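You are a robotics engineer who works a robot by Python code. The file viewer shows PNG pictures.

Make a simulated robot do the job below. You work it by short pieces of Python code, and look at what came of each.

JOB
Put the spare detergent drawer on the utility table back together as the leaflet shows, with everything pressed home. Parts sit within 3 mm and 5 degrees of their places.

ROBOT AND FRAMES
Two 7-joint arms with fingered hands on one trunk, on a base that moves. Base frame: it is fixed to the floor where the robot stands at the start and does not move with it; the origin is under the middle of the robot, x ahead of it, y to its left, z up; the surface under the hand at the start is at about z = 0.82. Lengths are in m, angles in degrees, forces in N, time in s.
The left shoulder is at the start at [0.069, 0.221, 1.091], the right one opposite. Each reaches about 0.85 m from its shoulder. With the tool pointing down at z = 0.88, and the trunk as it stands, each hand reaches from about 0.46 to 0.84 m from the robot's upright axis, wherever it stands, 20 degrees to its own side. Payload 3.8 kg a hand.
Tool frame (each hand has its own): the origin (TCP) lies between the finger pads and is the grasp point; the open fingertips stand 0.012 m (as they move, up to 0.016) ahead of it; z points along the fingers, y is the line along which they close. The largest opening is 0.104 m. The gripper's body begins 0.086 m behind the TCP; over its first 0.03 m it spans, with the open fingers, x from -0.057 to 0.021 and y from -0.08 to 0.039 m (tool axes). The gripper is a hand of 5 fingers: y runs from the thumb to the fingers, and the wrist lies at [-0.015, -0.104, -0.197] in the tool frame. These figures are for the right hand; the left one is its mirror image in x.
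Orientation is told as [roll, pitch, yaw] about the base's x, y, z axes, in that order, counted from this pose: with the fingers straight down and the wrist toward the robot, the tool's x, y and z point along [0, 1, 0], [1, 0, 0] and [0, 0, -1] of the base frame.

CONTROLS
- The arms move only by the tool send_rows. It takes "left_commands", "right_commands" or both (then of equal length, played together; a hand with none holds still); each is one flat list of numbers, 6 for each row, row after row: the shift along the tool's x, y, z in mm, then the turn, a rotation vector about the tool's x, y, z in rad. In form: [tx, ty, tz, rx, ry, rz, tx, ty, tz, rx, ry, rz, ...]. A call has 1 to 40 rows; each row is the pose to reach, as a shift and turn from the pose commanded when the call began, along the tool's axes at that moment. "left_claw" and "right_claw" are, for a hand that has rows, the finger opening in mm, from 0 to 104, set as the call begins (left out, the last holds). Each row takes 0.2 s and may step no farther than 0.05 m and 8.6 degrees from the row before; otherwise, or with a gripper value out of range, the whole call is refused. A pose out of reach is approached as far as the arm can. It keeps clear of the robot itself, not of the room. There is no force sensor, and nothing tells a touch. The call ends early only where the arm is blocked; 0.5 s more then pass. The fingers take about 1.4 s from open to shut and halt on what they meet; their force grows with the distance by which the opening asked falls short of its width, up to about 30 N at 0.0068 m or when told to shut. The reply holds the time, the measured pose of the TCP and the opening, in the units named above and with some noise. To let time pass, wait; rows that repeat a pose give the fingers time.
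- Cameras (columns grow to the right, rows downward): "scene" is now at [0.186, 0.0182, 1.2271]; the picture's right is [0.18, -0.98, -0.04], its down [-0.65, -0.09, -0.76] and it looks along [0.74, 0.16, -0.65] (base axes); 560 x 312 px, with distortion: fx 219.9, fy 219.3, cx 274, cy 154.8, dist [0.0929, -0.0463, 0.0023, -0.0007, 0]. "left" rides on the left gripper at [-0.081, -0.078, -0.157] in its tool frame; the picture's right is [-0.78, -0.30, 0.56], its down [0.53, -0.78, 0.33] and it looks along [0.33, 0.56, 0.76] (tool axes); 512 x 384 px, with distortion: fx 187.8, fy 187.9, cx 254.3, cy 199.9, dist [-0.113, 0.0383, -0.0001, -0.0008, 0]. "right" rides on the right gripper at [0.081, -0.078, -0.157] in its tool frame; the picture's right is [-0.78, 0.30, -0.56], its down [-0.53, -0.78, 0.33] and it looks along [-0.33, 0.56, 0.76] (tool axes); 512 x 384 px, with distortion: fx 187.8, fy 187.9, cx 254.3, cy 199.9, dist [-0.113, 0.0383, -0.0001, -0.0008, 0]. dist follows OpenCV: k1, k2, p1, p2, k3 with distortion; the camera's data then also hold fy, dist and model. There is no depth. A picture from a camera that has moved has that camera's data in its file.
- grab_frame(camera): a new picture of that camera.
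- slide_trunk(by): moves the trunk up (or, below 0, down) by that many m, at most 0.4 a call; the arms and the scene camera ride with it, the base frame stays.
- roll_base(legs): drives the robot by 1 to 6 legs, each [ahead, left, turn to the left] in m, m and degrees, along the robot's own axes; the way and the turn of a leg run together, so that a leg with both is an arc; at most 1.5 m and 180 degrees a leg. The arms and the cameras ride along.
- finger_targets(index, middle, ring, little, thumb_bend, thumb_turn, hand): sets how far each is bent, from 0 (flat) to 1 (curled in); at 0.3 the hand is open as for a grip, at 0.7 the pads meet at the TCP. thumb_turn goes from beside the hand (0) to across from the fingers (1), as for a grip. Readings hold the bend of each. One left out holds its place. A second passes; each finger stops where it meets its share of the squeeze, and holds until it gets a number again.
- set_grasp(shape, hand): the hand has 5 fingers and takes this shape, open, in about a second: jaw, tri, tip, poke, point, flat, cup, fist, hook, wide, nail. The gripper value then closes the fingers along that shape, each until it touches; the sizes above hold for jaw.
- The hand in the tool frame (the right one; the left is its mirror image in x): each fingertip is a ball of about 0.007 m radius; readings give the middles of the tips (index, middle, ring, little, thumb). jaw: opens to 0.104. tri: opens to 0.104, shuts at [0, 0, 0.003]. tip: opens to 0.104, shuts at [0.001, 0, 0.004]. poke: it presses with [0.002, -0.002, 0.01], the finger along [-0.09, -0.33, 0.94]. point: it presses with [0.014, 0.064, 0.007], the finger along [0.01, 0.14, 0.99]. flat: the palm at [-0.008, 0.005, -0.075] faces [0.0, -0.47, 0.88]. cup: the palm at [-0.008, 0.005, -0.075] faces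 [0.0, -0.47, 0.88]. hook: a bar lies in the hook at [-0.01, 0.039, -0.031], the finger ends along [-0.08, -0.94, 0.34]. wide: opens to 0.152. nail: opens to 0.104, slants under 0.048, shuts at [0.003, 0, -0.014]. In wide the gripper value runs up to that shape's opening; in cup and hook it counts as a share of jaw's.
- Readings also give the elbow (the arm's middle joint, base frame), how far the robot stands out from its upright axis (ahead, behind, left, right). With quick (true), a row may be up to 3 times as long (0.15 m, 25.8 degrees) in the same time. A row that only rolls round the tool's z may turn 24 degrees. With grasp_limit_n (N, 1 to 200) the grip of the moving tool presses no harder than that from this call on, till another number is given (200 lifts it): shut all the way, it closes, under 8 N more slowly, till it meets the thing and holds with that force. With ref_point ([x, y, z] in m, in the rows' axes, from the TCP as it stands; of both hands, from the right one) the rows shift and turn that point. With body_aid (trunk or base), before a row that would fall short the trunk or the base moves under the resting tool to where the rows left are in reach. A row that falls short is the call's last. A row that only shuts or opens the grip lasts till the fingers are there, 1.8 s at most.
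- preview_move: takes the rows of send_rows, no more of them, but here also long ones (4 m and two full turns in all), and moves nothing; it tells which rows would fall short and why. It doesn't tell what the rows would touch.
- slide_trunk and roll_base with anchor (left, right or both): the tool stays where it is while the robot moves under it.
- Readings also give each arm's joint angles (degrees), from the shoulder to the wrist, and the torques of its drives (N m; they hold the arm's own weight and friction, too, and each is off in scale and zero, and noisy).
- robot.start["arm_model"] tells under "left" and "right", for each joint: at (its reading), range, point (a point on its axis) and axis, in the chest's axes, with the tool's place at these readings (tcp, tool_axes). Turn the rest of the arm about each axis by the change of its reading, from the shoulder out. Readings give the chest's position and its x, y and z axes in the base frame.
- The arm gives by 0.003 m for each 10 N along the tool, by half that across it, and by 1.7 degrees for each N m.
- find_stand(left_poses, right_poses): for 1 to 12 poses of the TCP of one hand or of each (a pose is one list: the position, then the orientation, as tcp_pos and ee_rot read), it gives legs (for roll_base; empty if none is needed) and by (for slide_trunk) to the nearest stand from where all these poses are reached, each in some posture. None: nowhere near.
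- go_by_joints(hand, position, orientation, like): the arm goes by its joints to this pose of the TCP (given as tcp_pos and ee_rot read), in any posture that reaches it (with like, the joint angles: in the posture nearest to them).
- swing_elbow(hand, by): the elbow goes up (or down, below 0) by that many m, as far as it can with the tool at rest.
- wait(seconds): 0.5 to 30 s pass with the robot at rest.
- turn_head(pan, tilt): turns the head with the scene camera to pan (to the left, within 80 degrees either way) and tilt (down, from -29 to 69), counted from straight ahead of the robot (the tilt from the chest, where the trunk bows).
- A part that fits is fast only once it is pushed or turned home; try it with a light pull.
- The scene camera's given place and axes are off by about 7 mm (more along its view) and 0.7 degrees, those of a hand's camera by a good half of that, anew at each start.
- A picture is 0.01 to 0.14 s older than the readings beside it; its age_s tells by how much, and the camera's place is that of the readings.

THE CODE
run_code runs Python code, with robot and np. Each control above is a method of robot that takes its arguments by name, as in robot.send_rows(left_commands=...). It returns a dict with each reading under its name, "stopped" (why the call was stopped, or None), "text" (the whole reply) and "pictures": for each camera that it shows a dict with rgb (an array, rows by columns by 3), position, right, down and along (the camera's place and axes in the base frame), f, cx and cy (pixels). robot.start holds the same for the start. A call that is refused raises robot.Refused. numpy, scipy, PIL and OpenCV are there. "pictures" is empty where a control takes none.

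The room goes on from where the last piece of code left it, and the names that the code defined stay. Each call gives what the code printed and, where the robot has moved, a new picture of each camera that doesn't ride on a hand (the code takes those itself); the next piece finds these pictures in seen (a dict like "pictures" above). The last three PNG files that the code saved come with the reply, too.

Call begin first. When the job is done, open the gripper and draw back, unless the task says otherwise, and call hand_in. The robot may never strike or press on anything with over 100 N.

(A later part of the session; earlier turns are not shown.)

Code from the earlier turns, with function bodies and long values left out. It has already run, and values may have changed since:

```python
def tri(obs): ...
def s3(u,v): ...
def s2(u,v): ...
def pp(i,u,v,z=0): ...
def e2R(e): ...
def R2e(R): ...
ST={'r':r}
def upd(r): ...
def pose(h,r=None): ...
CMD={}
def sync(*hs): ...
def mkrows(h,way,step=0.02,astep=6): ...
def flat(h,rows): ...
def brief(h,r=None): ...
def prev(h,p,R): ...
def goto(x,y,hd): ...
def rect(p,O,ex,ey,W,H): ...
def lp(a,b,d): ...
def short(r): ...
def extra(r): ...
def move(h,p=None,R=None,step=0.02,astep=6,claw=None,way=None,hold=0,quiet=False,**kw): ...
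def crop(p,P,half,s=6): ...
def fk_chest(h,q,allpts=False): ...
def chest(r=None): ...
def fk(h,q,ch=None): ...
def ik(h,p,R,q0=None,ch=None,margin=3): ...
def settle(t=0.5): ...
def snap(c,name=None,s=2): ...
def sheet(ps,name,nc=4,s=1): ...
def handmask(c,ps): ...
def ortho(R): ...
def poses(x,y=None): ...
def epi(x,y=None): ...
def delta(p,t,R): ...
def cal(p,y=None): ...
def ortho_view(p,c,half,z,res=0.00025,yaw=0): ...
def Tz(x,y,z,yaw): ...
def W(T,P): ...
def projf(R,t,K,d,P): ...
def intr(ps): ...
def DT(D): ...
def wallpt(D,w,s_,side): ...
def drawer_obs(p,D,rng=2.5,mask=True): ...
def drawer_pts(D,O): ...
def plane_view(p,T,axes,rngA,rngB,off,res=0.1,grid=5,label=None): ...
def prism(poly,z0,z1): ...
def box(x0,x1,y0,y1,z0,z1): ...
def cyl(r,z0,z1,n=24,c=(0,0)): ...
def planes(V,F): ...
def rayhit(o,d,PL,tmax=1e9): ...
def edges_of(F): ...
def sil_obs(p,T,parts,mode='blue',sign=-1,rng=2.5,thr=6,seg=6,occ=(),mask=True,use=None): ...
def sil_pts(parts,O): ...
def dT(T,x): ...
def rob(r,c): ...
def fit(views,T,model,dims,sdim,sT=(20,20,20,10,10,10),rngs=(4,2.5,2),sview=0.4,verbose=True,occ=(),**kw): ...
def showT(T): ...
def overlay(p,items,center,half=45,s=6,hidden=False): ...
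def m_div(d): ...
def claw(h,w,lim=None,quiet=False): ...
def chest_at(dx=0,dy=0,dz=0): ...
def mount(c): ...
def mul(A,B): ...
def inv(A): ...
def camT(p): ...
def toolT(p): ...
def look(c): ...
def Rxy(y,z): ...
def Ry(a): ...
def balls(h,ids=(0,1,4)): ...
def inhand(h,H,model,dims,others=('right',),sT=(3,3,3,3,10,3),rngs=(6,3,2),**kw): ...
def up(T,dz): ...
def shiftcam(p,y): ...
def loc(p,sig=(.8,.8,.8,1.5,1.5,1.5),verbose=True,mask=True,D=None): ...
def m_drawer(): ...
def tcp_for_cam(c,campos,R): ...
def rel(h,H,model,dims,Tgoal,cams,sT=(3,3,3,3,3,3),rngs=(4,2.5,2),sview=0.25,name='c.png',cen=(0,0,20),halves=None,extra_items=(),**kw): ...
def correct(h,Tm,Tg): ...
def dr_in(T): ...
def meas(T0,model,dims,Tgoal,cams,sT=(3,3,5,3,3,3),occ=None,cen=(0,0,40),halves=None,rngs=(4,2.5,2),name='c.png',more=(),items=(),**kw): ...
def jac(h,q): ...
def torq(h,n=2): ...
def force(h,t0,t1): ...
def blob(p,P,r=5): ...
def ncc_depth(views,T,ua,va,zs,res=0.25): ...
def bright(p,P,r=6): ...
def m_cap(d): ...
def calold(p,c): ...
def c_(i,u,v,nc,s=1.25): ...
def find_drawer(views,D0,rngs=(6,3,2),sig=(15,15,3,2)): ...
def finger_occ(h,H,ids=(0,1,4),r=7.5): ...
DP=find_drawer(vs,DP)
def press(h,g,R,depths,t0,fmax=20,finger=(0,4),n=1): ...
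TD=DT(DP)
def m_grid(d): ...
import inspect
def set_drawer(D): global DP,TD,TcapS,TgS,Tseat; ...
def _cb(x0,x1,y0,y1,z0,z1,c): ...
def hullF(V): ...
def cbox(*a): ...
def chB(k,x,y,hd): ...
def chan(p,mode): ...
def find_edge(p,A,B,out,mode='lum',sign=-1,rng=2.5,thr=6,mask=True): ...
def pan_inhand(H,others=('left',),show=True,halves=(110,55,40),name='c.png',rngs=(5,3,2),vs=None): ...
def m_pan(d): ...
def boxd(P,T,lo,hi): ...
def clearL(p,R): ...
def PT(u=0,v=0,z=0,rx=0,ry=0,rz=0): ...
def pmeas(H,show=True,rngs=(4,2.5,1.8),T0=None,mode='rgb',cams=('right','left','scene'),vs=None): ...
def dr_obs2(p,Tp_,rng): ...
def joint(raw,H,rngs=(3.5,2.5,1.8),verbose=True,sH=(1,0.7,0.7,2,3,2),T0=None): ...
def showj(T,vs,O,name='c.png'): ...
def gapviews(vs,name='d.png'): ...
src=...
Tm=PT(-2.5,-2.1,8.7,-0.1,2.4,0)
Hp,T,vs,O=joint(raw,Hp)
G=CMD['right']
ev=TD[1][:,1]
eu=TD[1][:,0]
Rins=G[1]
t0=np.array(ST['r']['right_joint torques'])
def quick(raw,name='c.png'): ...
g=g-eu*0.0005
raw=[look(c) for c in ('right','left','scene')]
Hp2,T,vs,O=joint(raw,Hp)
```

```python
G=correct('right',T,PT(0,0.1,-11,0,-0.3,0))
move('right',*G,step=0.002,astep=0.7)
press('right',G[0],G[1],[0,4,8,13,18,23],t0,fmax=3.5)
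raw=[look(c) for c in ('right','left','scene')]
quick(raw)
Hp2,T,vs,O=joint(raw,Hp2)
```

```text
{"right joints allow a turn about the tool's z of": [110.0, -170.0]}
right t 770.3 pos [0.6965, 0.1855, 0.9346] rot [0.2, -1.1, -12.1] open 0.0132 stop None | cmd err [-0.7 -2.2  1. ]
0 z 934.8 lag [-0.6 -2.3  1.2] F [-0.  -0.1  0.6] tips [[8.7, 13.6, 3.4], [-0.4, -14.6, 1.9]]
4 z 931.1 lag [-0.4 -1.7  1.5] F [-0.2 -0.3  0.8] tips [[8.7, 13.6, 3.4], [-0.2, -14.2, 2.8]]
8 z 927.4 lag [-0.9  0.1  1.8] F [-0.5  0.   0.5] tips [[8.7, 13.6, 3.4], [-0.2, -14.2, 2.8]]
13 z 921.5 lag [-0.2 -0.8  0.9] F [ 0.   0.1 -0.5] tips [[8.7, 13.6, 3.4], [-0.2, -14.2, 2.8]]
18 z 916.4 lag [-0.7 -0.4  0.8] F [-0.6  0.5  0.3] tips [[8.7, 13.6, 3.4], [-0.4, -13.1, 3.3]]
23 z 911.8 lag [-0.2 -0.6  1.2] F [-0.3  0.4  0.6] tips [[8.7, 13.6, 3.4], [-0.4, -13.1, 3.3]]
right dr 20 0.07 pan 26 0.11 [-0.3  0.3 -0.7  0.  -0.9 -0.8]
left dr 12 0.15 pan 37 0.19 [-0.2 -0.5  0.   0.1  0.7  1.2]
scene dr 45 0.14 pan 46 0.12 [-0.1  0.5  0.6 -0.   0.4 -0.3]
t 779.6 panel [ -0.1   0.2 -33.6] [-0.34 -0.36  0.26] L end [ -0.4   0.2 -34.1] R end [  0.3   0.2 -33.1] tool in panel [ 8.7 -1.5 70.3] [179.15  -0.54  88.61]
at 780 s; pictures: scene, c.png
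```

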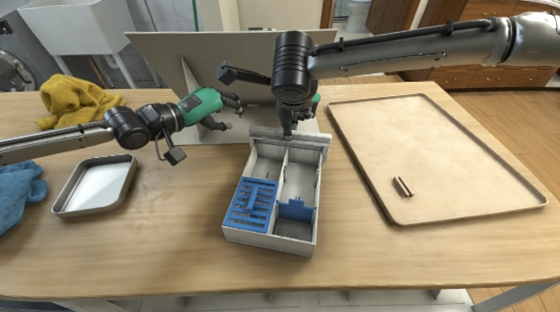

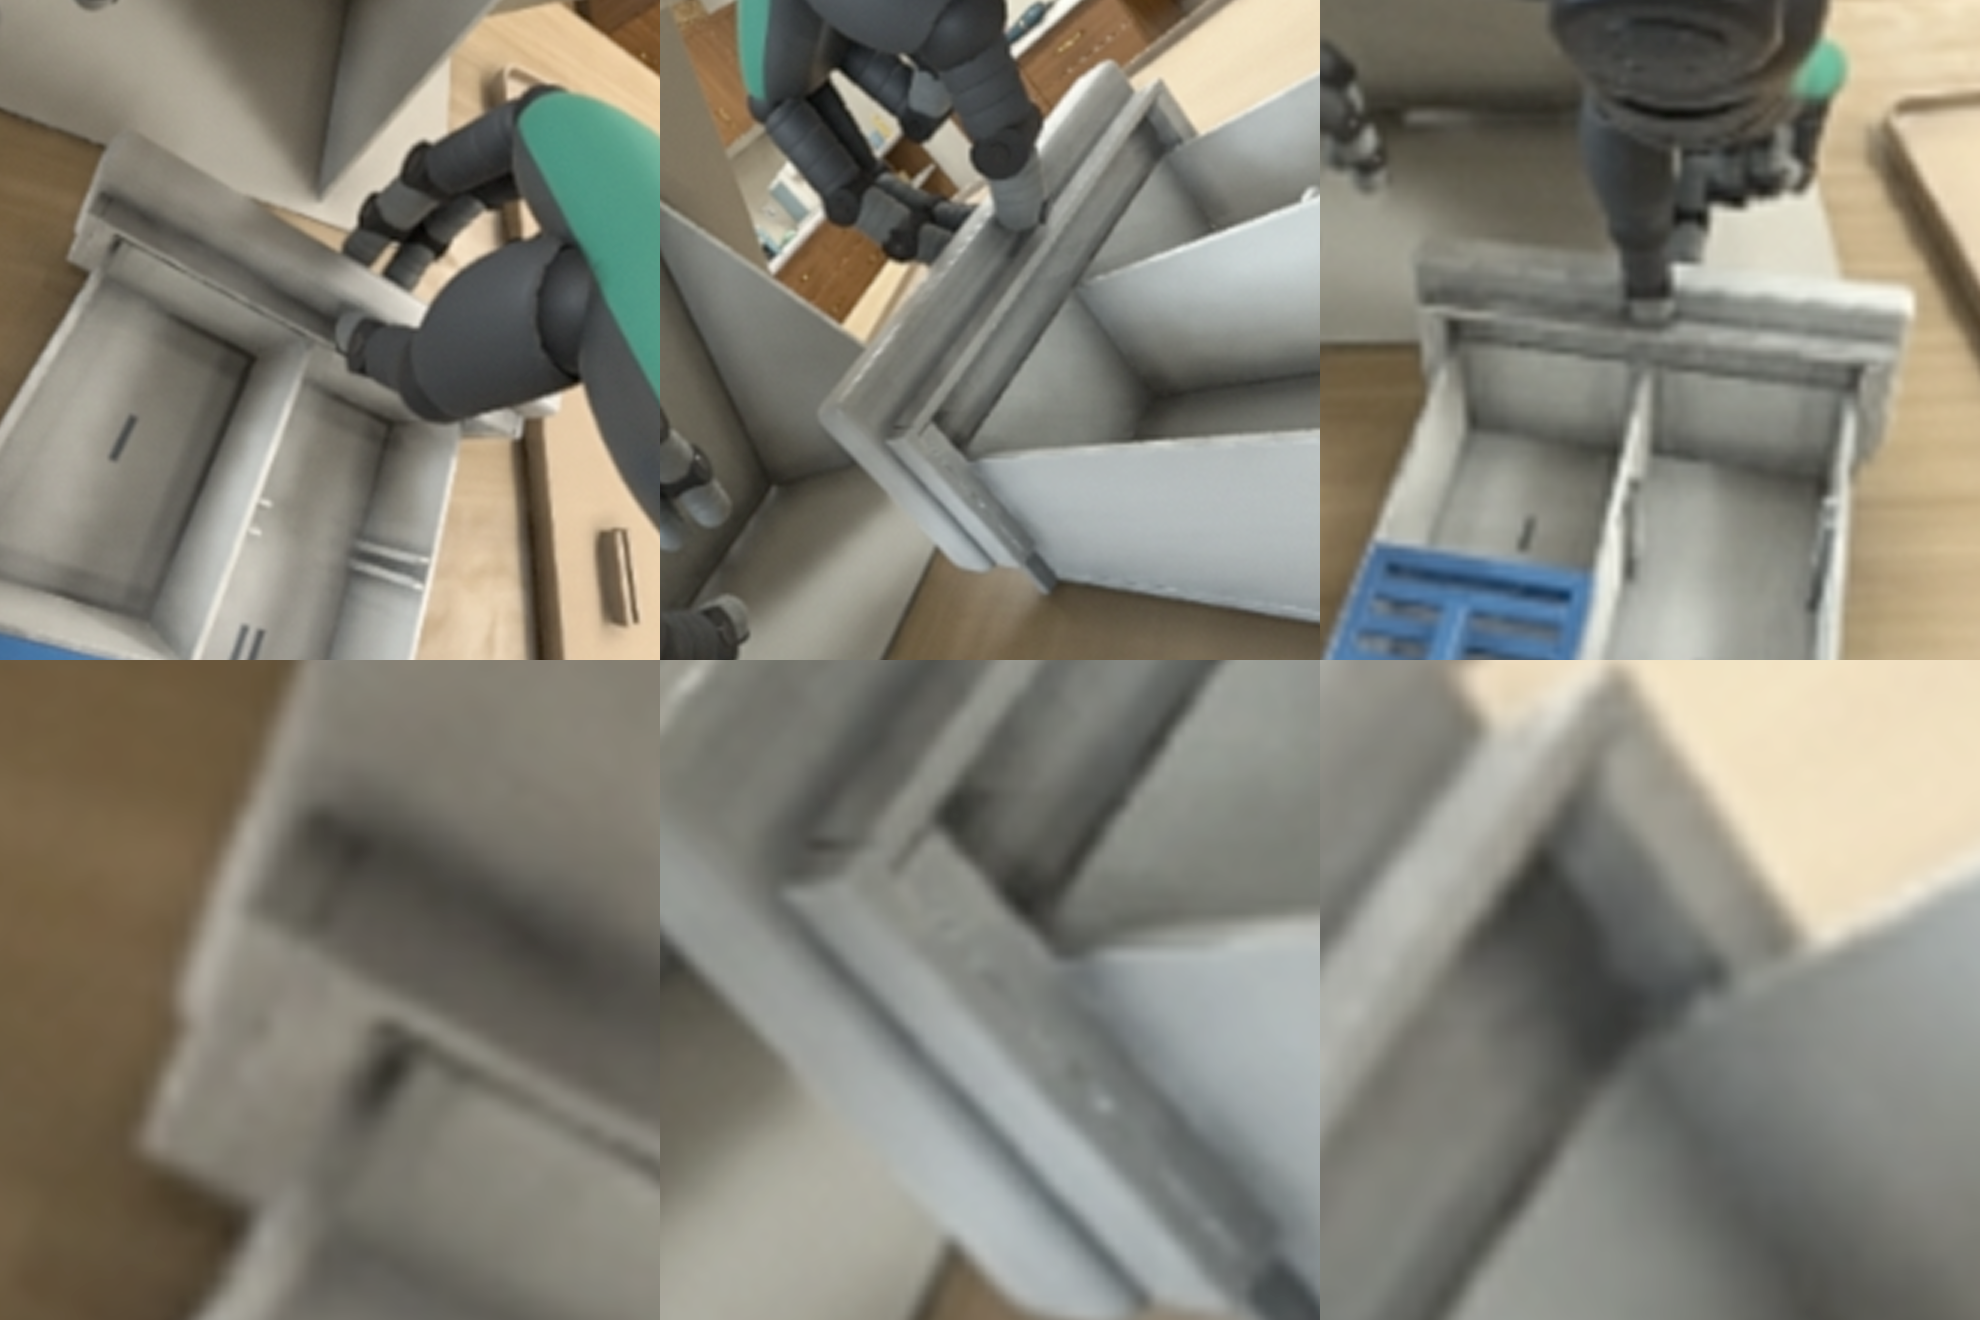

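```python
t0=torq('right',1)
press('right',G[0],G[1],[28,32,35,37,39,40.5,42,43.5,45],t0,fmax=5)
raw=[look(c) for c in ('right','left','scene')]
quick(raw)
Hp2,T,vs,O=joint(raw,Hp2)
```

```text
28 z 908.1 lag [-1.9 -0.8  2.5] F [-0.2 -0.7  0.6] tips [[9.0, 11.0, 4.2], [-0.2, -14.3, 2.8]]
32 z 901.9 lag [-0.3 -1.3  0.3] F [-0.5 -0.1  0.7] tips [[9.0, 11.0, 4.2], [-0.2, -14.3, 2.8]]
35 z 900.3 lag [-0.8 -0.8  1.7] F [-0.8 -0.4  1.2] tips [[9.0, 11.0, 4.2], [-0.2, -14.3, 2.8]]
37 z 897.4 lag [-0.5  1.   0.8] F [-0.5 -0.1  0.6] tips [[9.0, 11.0, 4.2], [-0.2, -14.3, 2.8]]
39 z 895.6 lag [-1.4  0.2  1. ] F [-0.7 -0.3  1.3] tips [[8.9, 13.6, 4.0], [-0.2, -14.3, 2.8]]
40.5 z 894.5 lag [-0.4  0.1  1.4] F [-0.4  0.3  0.5] tips [[8.9, 13.6, 4.0], [-0.2, -14.3, 2.8]]
42 z 894.0 lag [-0.7  0.1  2.4] F [-0.6 -0.5 -0.8] tips [[8.9, 13.6, 4.0], [-1.0, -14.0, 2.9]]
43.5 z 893.3 lag [-0.8  0.   3.2] F [-0.4 -0.  -2.9] tips [[8.9, 13.6, 4.0], [-0.3, -13.9, 3.7]]
45 z 893.3 lag [-0.5 -0.3  4.7] F [ 0.3  1.  -5.4] tips [[8.9, 13.6, 4.0], [-0.3, -13.9, 3.7]]
right dr 18 0.05 pan 30 0.13 [-0.5  0.3 -1.  -0.3 -1.  -0.7]
left dr 12 0.07 pan 31 0.17 [-0.5  0.7 -0.4 -0.2  0.2 -0. ]
scene dr 43 0.15 pan 41 0.33 [-0.1  0.5  0.4  0.3  0.5  0.4]
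t 792.3 panel [  0.3   0.5 -52. ] [ 0.16 -0.12  0.47] L end [ -0.4   0.5 -51.7] R end [  1.    0.5 -52.2] tool in panel [ 8.8 -1.5 69.3] [178.75  -0.06  88.42]
at 792 s; pictures: scene, c.png
```

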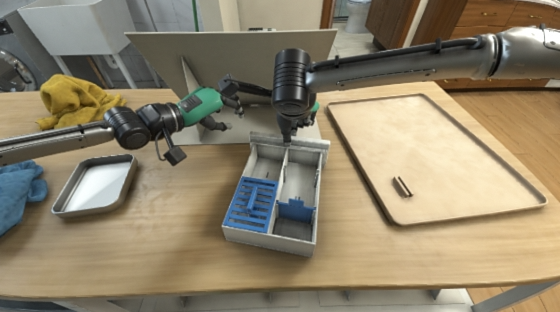

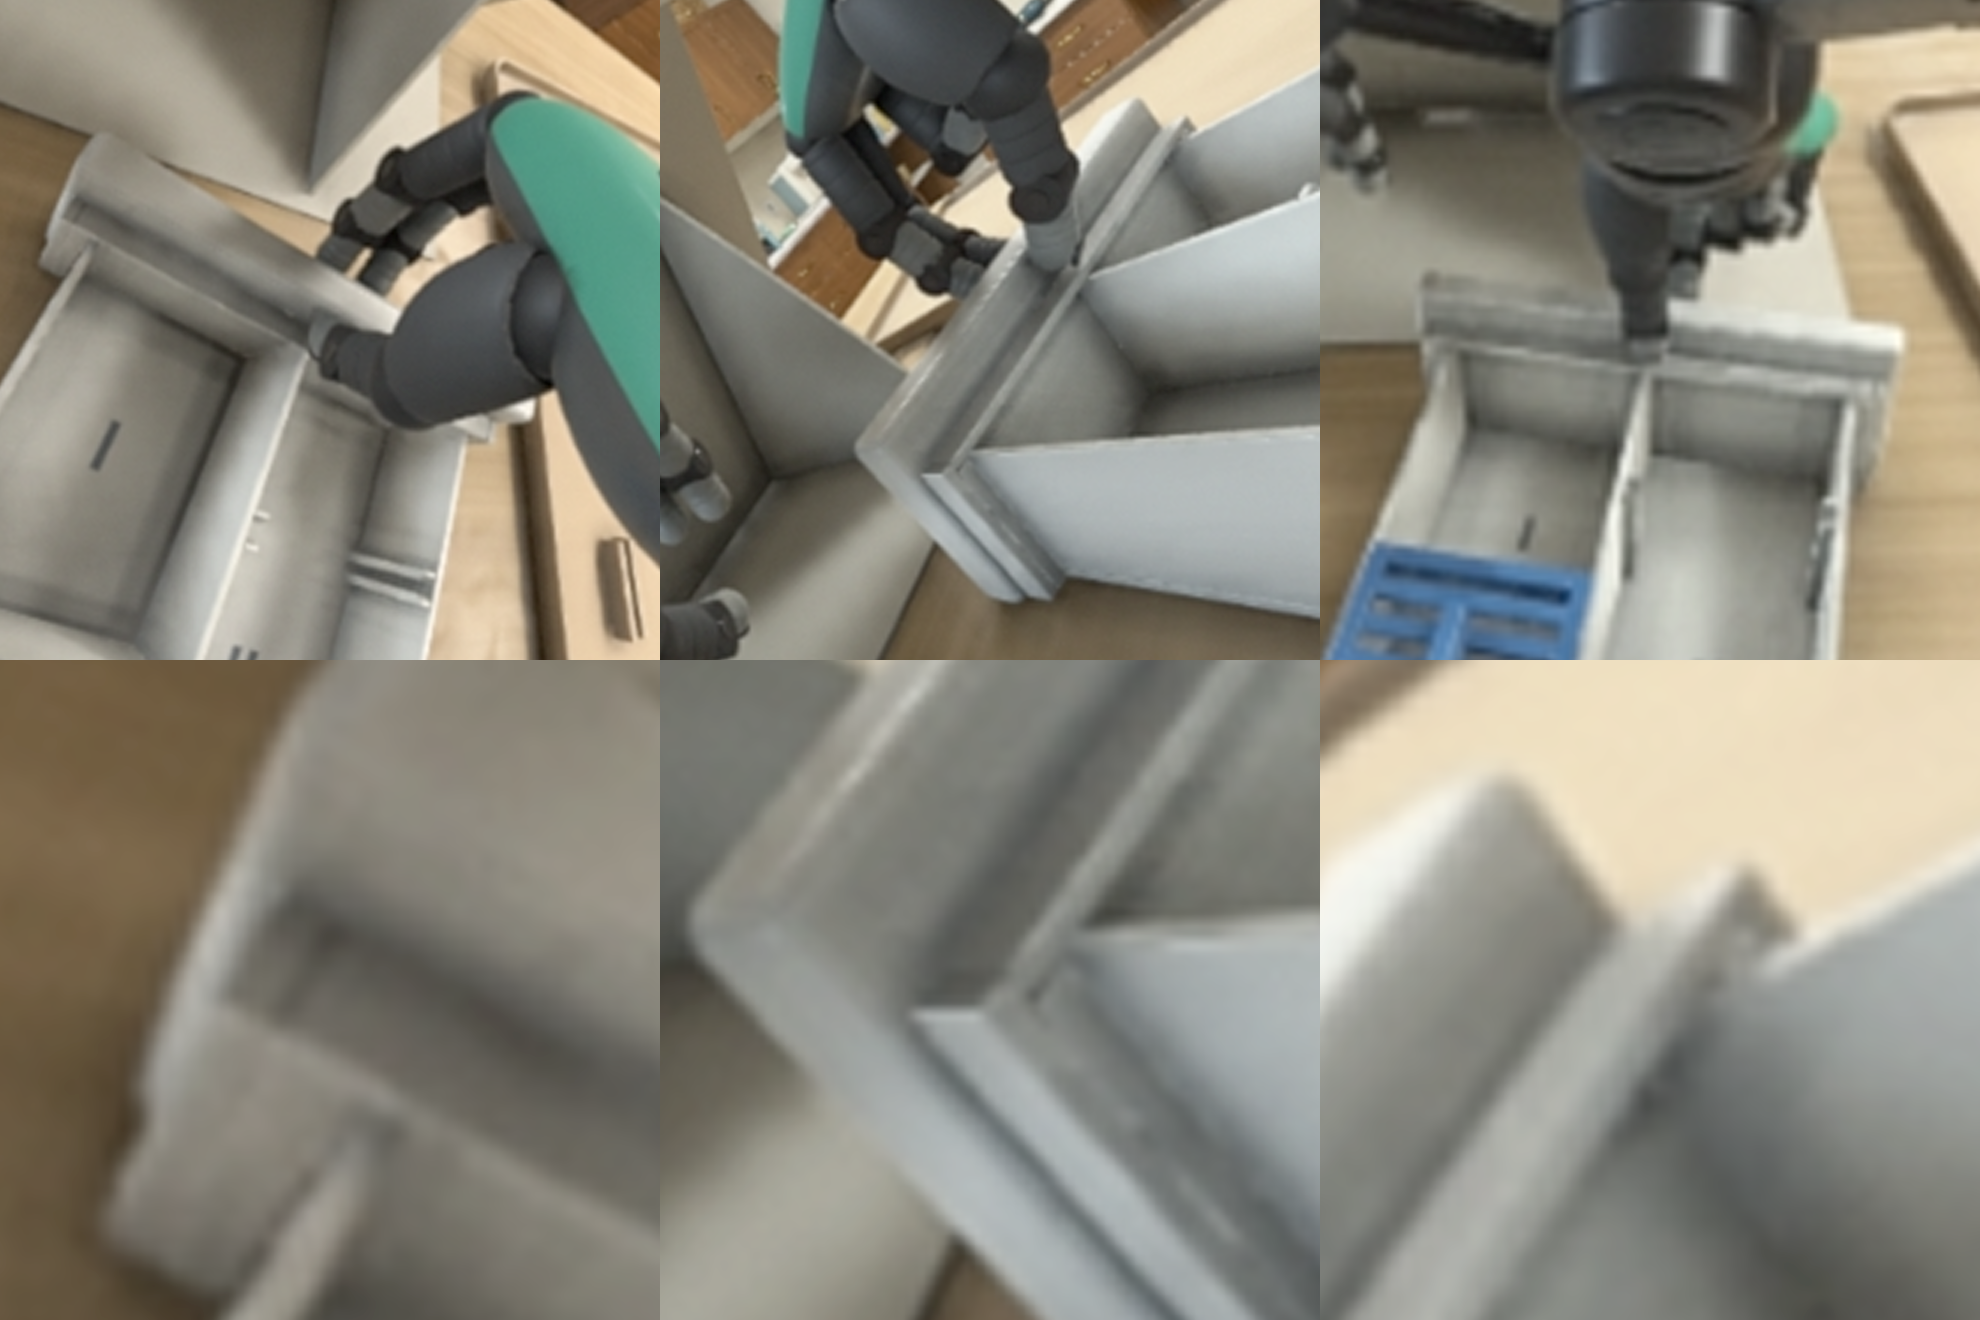

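```python
Gpan=(G[0]-[0,0,0.0415],G[1])
move('right',*Gpan,step=0.001,quiet=True)
claw('right',36)
move('right',Gpan[0]+[0,0,0.05],step=0.01)
TpS=PT(0,0,-52.2)
ptop=W(TpS,(6.0,0,71.8)); print(ptop)
Rq=e2R([0,0,78.8])
print(prev('right',ptop+[0,0,0.05],Rq))
raw=[look(c) for c in ('right','left','scene')]
_,T,vs,O=joint(raw,None,T0=TpS); quick(raw)
```

```text
tri 36 0.0352 [0.56, 0.56, 0.95, 0.96, 0.56, 1.0] [[9.5, 24.7, 4.8], [-9.1, 25.7, 4.2], [-25.6, -6.6, -55.6], [-36.4, -7.9, -61.9], [-1.1, -26.3, 2.5]]
{"right joints allow a turn about the tool's z of": [110.0, -170.0]}
right t 797.5 pos [0.697, 0.1878, 0.9438] rot [0.2, -1.3, -12.3] open 0.0353 stop None | cmd err [-0.2  0.1  1.7]
[0.6945 0.188  0.8947]
every row is in reach
right fingertips at the last pose, as now bent (base frame): [[0.69, 0.214, 0.941], [0.708, 0.211, 0.941], [0.717, 0.176, 1.001], [0.728, 0.173, 1.007], [0.69, 0.162, 0.942]]
right dr 26 0.16 pan 32 0.1 [-0.1  1.  -0.1 -0.3 -0.7 -0.4]
left dr 12 0.07 pan 38 0.09 [ 0.  -0.1 -0.8  0.7  1.2  0.4]
scene dr 43 0.17 pan 42 0.19 [0.1 0.6 0.2 0.2 1.9 1.3]
t 797.5 panel [ -0.8   0.7 -51.7] [0.05 0.57 0.45] L end [ -1.5   0.7 -51.6] R end [ -0.2   0.7 -51.8] tool in panel [  8.2  -1.1 120.6] [178.11  -0.16  88.43]
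at 798 s; pictures: scene, c.png
```

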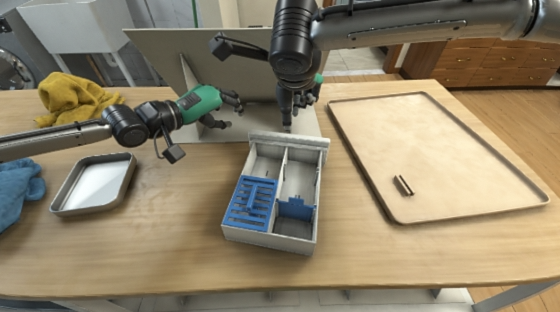

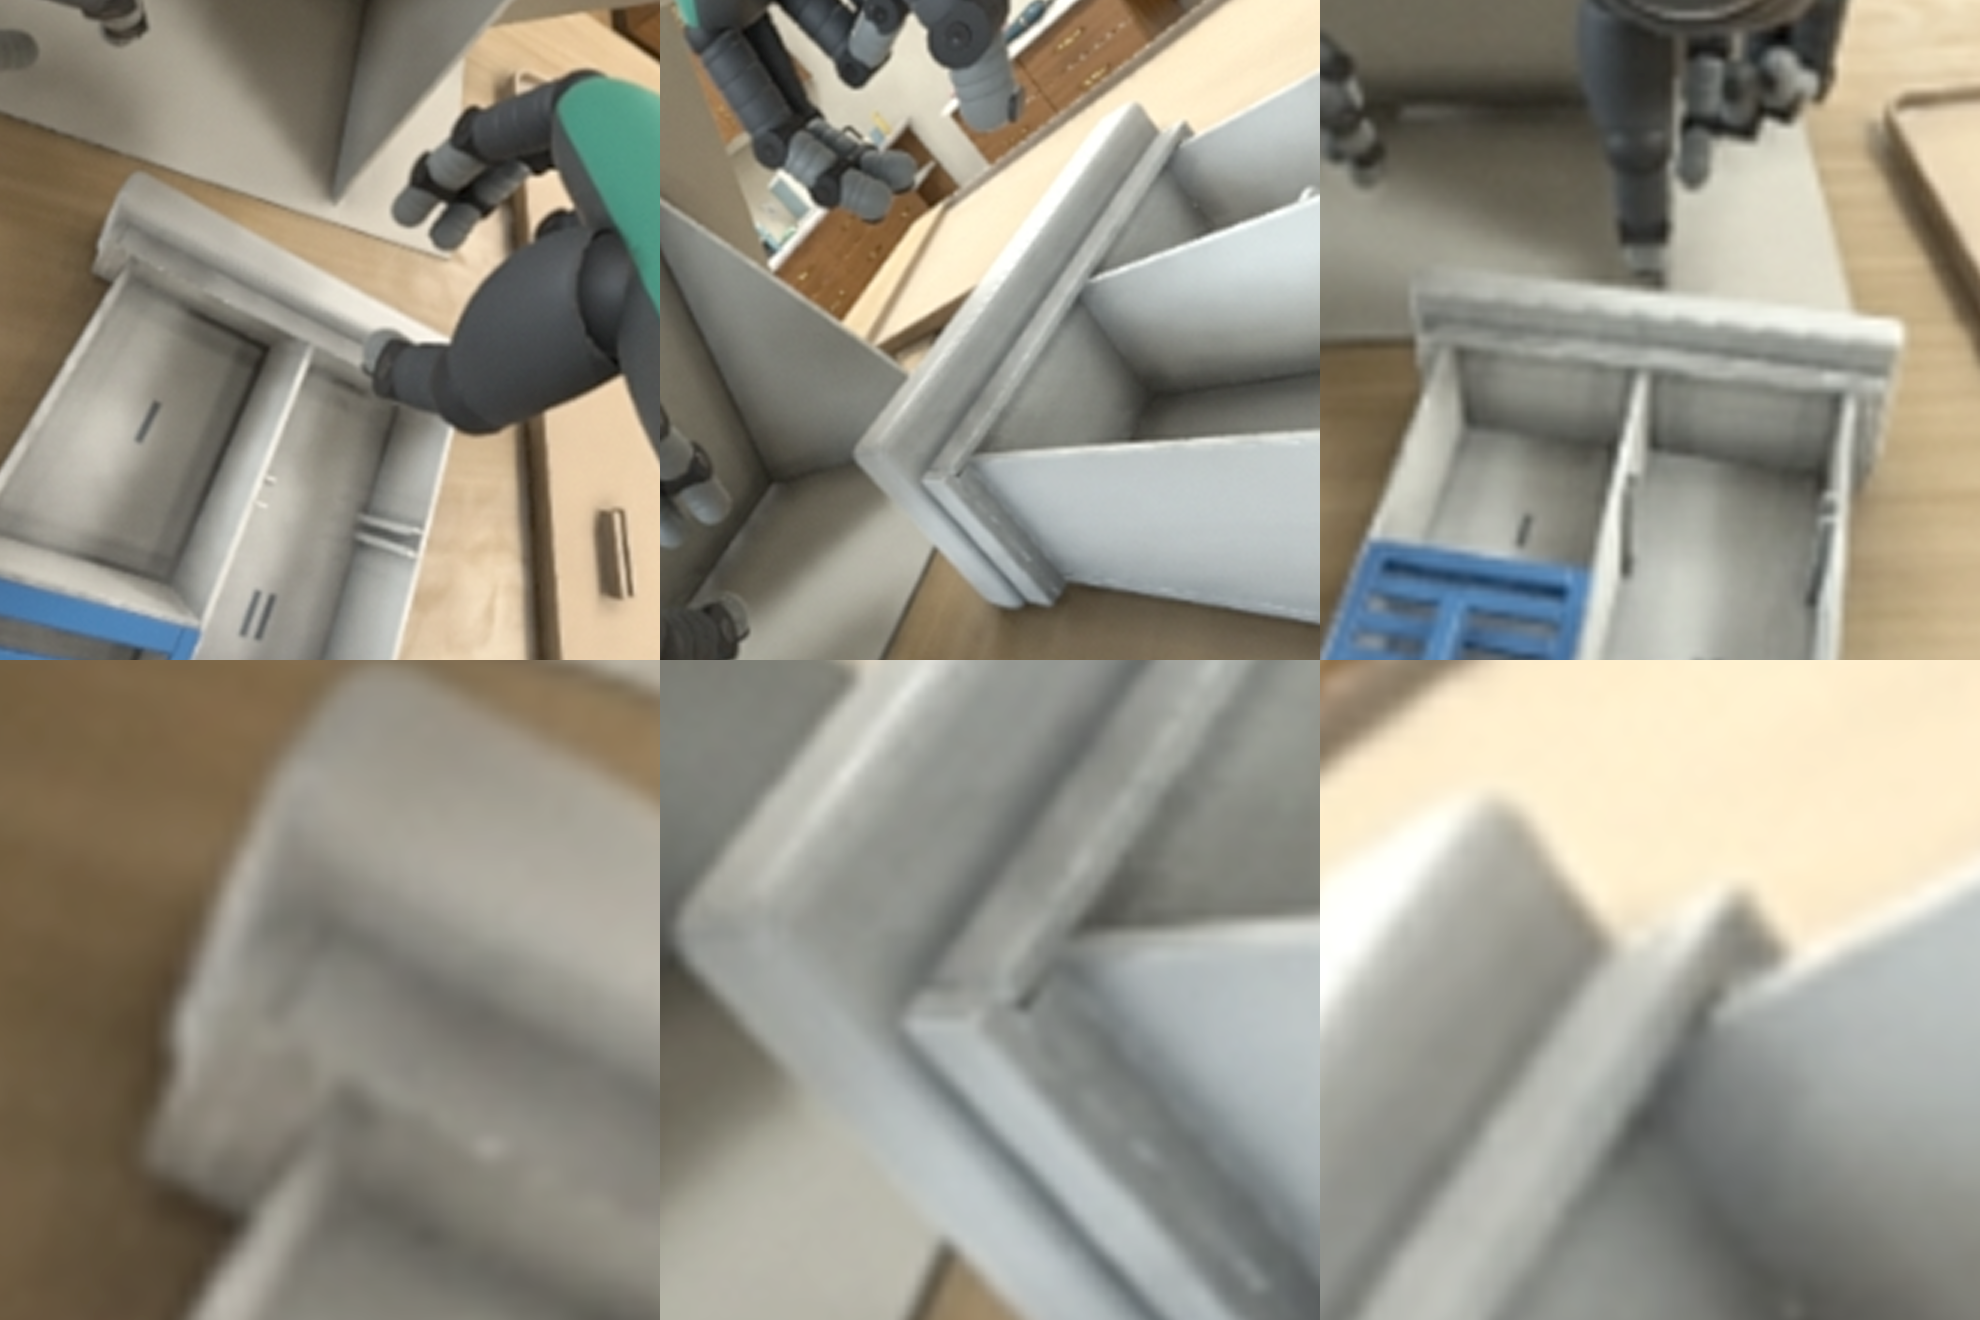

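```python
move('right',ptop+[0,0,0.05],Rq,astep=6); print(ST['r']['right_elbow'])
upd(robot.set_grasp(shape='tip',hand='right')); claw('right',3,lim=30)
gq=ptop+[0,0,0.0125]
move('right',gq+[0,0,0.005],Rq,step=0.008)
err=pose('right')[0]-CMD['right'][0]; gq=gq-[err[0]*.6,err[1]*.6,0]
t0=torq('right',2)
press('right',gq,Rq,[-2,0,2,4,6,8,10,12,14],t0,fmax=21)
raw=[look(c) for c in ('right','left','scene')]
quick(raw)
```

```text
{"right joints allow a turn about the tool's z of": [200.0, -70.0]}
right t 801.2 pos [0.6944, 0.1879, 0.9444] rot [0.2, -0.2, 78.9] open 0.0353 stop None | cmd err [-0.1 -0.1 -0.3]
[0.4546, -0.1464, 1.1227]
tip 3 0.0019 [0.67, 0.93, 0.95, 0.96, 0.69, 1.0] [[1.7, 9.0, 4.0], [-9.1, -4.0, -47.4], [-25.6, -6.6, -55.6], [-35.8, -8.2, -60.8], [0.3, -9.8, 2.9]]
{"right joints allow a turn about the tool's z of": [200.0, -80.0]}
right t 808.1 pos [0.6928, 0.1871, 0.9121] rot [0.3, -0.2, 78.8] open 0.0019 stop None | cmd err [-1.7 -0.9 -0.1]
-2 z 909.7 lag [-1.1  0.6  0.5] F [-0.3 -0.3  0.3] tips [[1.7, 9.0, 4.0], [0.3, -9.8, 2.9]]
0 z 908.0 lag [-0.5  0.5  0.8] F [ 0.1  0.4 -1.1] tips [[1.7, 9.0, 4.0], [0.3, -9.8, 2.9]]
2 z 907.5 lag [-0.3  0.5  2.3] F [-0.   0.5 -4. ] tips [[0.2, 7.8, 4.7], [1.1, -8.9, 3.1]]
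4 z 907.3 lag [-0.3  0.5  4.1] F [ 0.2 -0.1 -6. ] tips [[1.0, 9.5, 3.8], [0.0, -8.6, 3.0]]
6 z 907.5 lag [-0.3  1.   6.3] F [ 0.3 -0.6 -9.7] tips [[0.5, 8.2, 4.8], [-0.4, -9.0, 3.5]]
8 z 907.3 lag [-0.2  1.   8.1] F [  0.4   0.4 -12. ] tips [[0.4, 8.1, 4.0], [-1.0, -10.3, 2.5]]
10 z 907.2 lag [-0.2  0.9 10. ] F [  0.    0.1 -14. ] tips [[0.4, 8.1, 4.0], [-1.3, -9.1, 3.1]]
12 z 907.4 lag [-0.7  3.2 12.2] F [ -1.6  -2.9 -16.2] tips [[1.9, 4.8, 2.8], [-0.4, -6.1, 2.1]]
14 z 907.6 lag [ 1.4  2.9 14.4] F [ -0.6  -1.2 -18.8] tips [[1.9, 4.8, 2.8], [-0.4, -6.1, 2.1]]
at 821 s; pictures: scene, c.png
```

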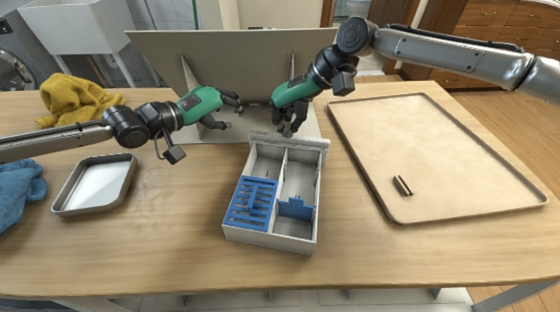

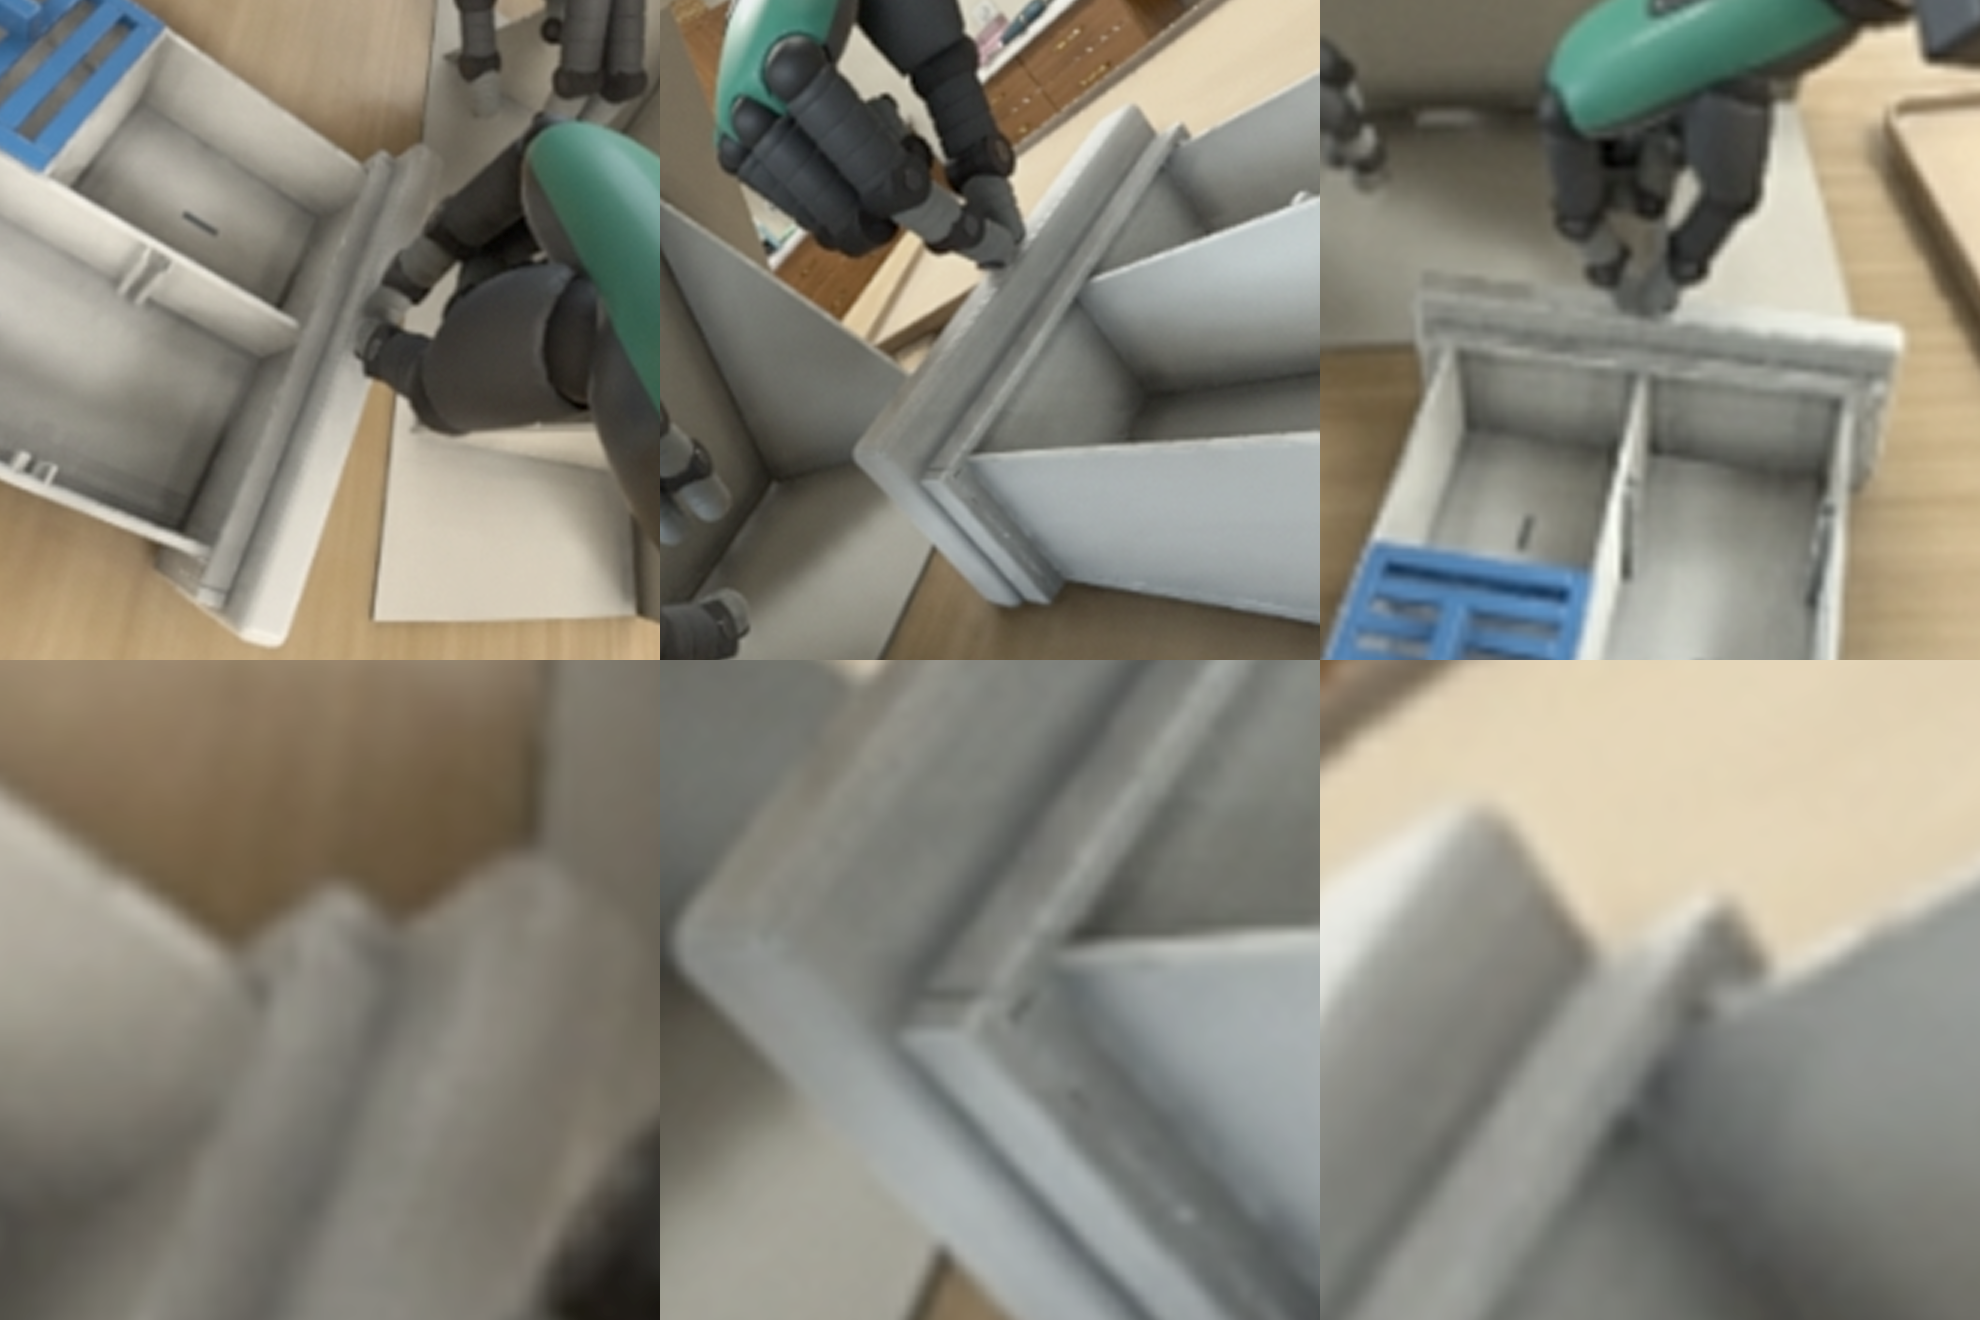

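```python
move('right',gq+[0,0,0.003],Rq,step=0.0015)
move('right',gq+[0,0,0.04],Rq,step=0.01)
upd(robot.set_grasp(shape='tri',hand='right')); claw('right',36,lim=8)
raw=[look(c) for c in ('right','left','scene')]
D0=DP.copy(); X=set_drawer(find_drawer(raw,DP)); print(DP[:4])
_,T,vs,O=joint(raw,None,T0=PT(0,0,-52.2)); quick(raw)
Gt=mul(T,inv(inv((np.array([7.6,0,69.8])*1e-3,e2R([0,0,0])))))
print(showT(Gt),showT(Gpan))
move('right',Gt[0]+[0,0,0.05],Gt[1],astep=6)
```

```text
{"right joints allow a turn about the tool's z of": [200.0, -80.0]}
right t 823.7 pos [0.6943, 0.1892, 0.9097] rot [0.0, 0.1, 78.7] open 0.0048 stop None | cmd err [-1.2  0.7 -0.5]
{"right joints allow a turn about the tool's z of": [200.0, -70.0]}
right t 824.8 pos [0.6949, 0.189, 0.9496] rot [0.0, 0.1, 78.7] open 0.005 stop None | cmd err [-0.6  0.5  2.4]
tri 36 0.0356 [0.56, 0.56, 0.95, 0.96, 0.56, 1.0] [[7.5, 24.8, 4.3], [-9.1, 25.7, 3.9], [-24.5, -6.8, -55.5], [-36.1, -8.0, -62.3], [-0.3, -25.9, 3.0]]
drawer [57, 24, 66] med 0.15 shift [2.14 1.22 1.04 0.28]
[581.8463 211.8963 876.1823 -10.9198]
right dr 33 0.06 pan 30 0.11 [ 1.  -0.1  0.2  0.6  0.5 -0.5]
left dr 12 0.1 pan 37 0.09 [-0.6  0.  -0.4  0.3  0.2 -0. ]
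scene dr 43 0.13 pan 44 0.18 [-0.3 -0.8  1.6  1.1 -0.3  0.3]
t 828.2 panel [ -1.4   0.1 -52. ] [0.17 0.34 0.35] L end [ -1.9   0.1 -51.8] R end [ -0.8   0.1 -52.3] tool in panel [  4.4   0.3 124.5] [-179.78    0.27  179.24]
(array([697.4, 189.5, 893.9]), array([-179.66,   -0.17,   79.43])) (array([697.2, 187.7, 892.1]), array([178.83,  -0.38,  77.55]))
{"right joints allow a turn about the tool's z of": [110.0, -160.0]}
right t 831.8 pos [0.6968, 0.1897, 0.9444] rot [0.3, 0.2, -10.4] open 0.0356 stop None | cmd err [-0.6  0.2  0.5]
at 832 s; pictures: scene, c.png
```

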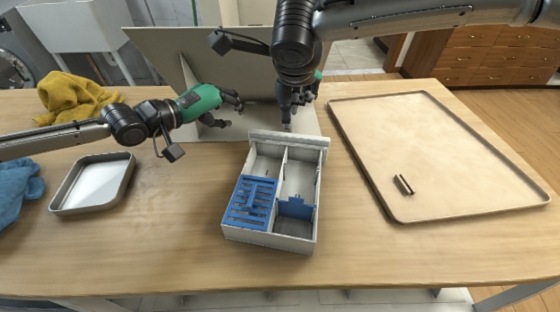

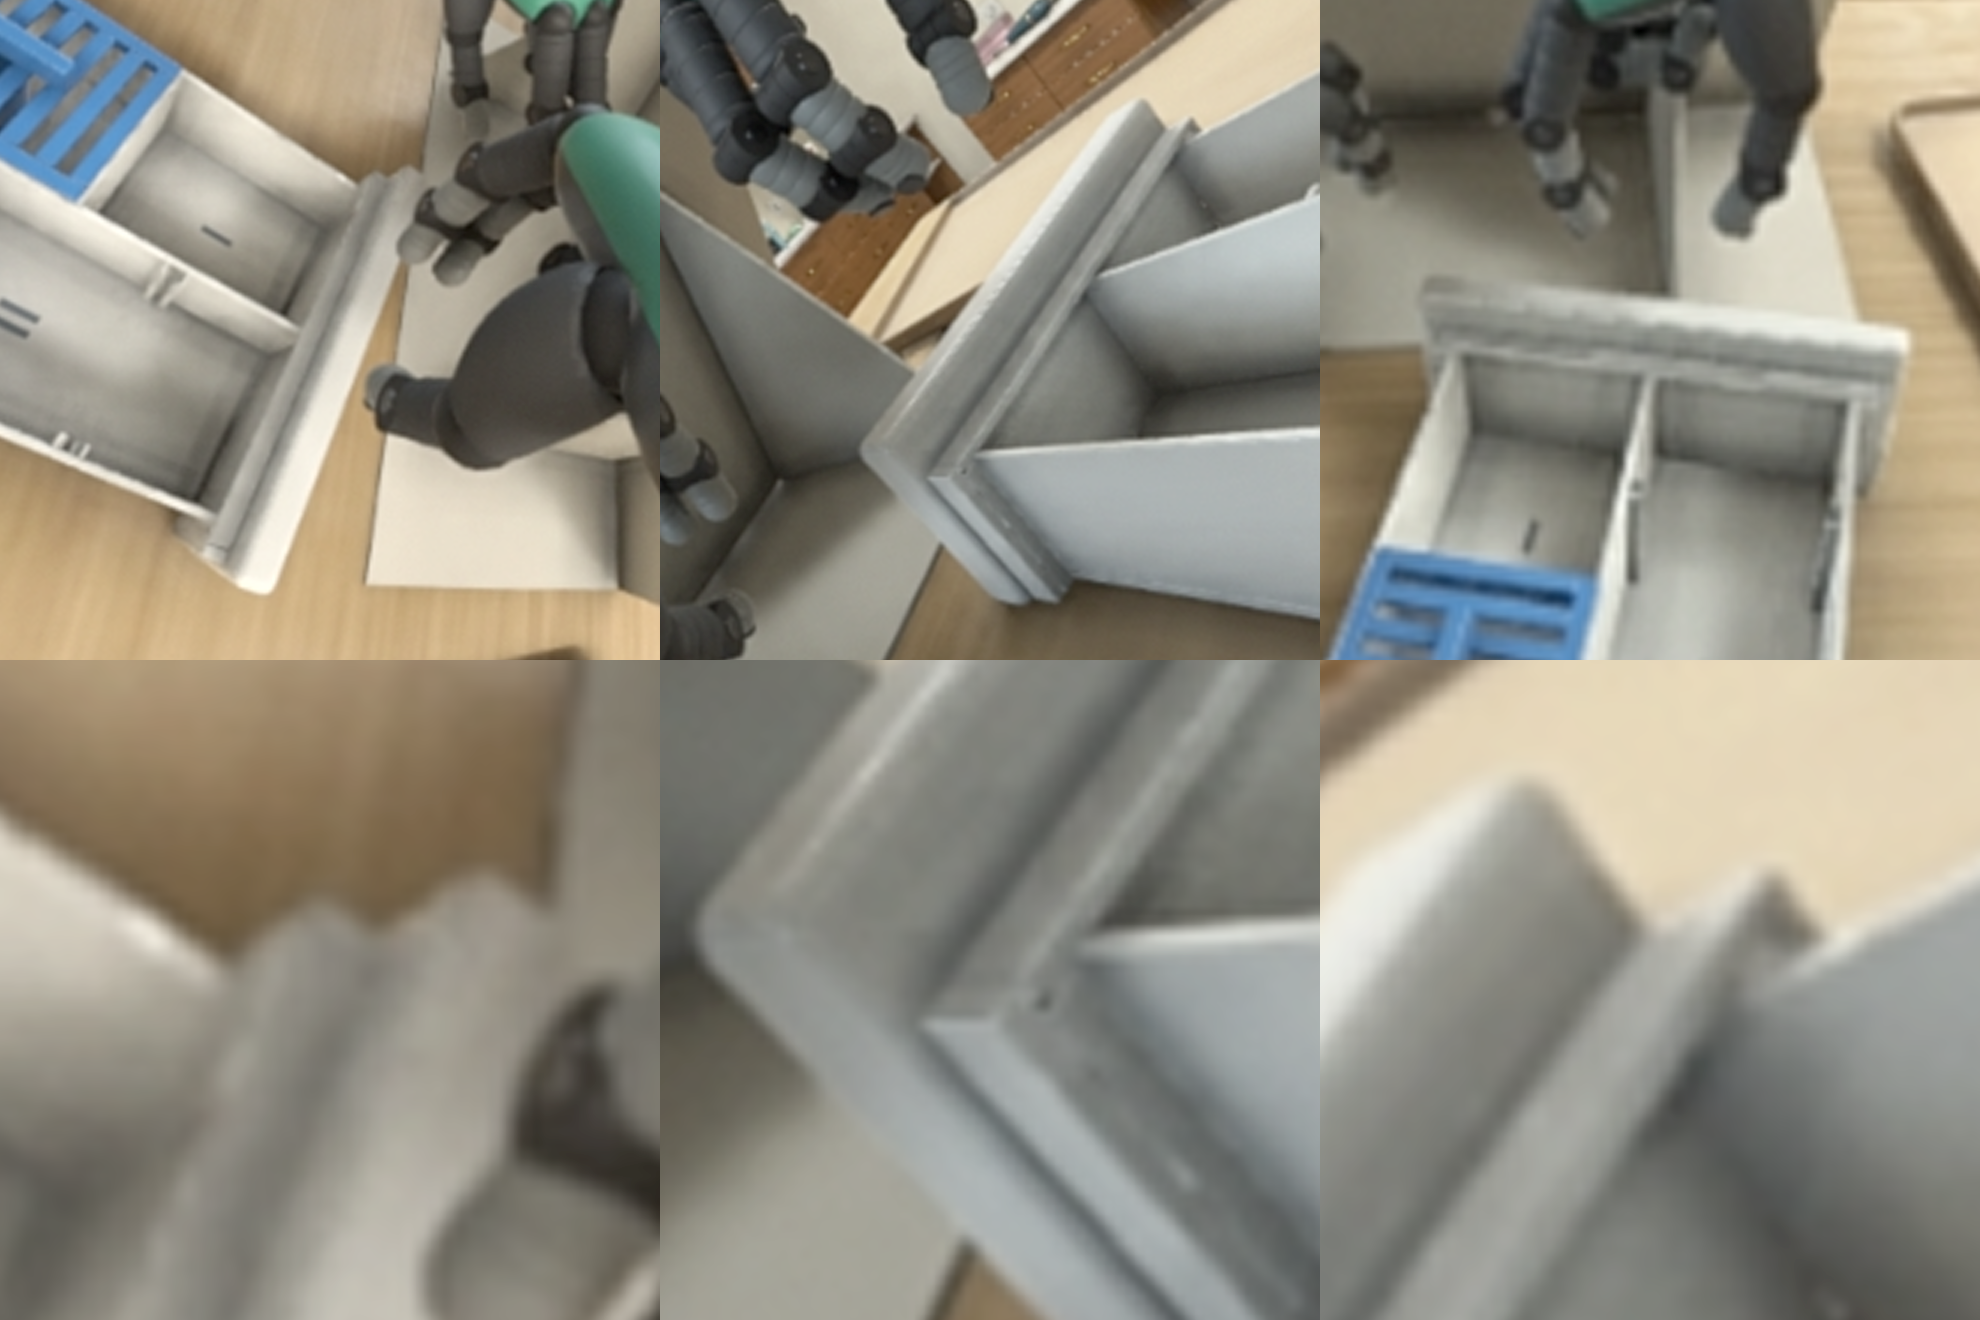

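```python
move('right',Gt[0],Gt[1],step=0.008)
claw('right',20,quiet=True); claw('right',0,lim=8)
pa=look('left')
t0=torq('right',2)
press('right',Gt[0],Gt[1],[-1.5,-3,-4.5,-5.5],t0,fmax=5)
pb=look('left')
c=W(TD,(105,84,-20))
sheet([(255*(crop(p,c,60,8)[0]/255.)**0.8).astype(np.uint8) for p in (pa,pb)],'c.png',2)
```

```text
{"right joints allow a turn about the tool's z of": [110.0, -160.0]}
right t 833.7 pos [0.6972, 0.1913, 0.8956] rot [0.2, 0.2, -10.3] open 0.0356 stop None | cmd err [-0.2  1.8  1.7]
tri 0 0.0151 [0.65, 0.66, 1.0, 1.0, 0.64, 1.0] [[8.8, 12.7, 3.5], [-9.2, 13.1, 2.8], [-25.2, -5.6, -63.6], [-35.9, -6.1, -68.7], [0.7, -13.9, 2.2]]
-1.5 z 895.6 lag [-0.2  1.2  0.2] F [-0.3  0.2  0.5] tips [[8.8, 12.7, 3.5], [0.7, -13.9, 2.2]]
-3 z 898.0 lag [-0.4 -0.3  1.1] F [-0.4  0.3  0.1] tips [[8.8, 12.7, 3.5], [0.7, -13.9, 2.2]]
-4.5 z 898.3 lag [ 0.4  0.6 -0.1] F [ 1.1 -0.6 -0. ] tips [[7.8, 13.6, 4.0], [0.7, -13.9, 2.2]]
-5.5 z 899.7 lag [ 1.8 -0.1  0.3] F [0.1 0.3 0.7] tips [[7.8, 13.6, 4.0], [0.7, -13.9, 2.2]]
at 843 s; pictures: scene, c.png
```

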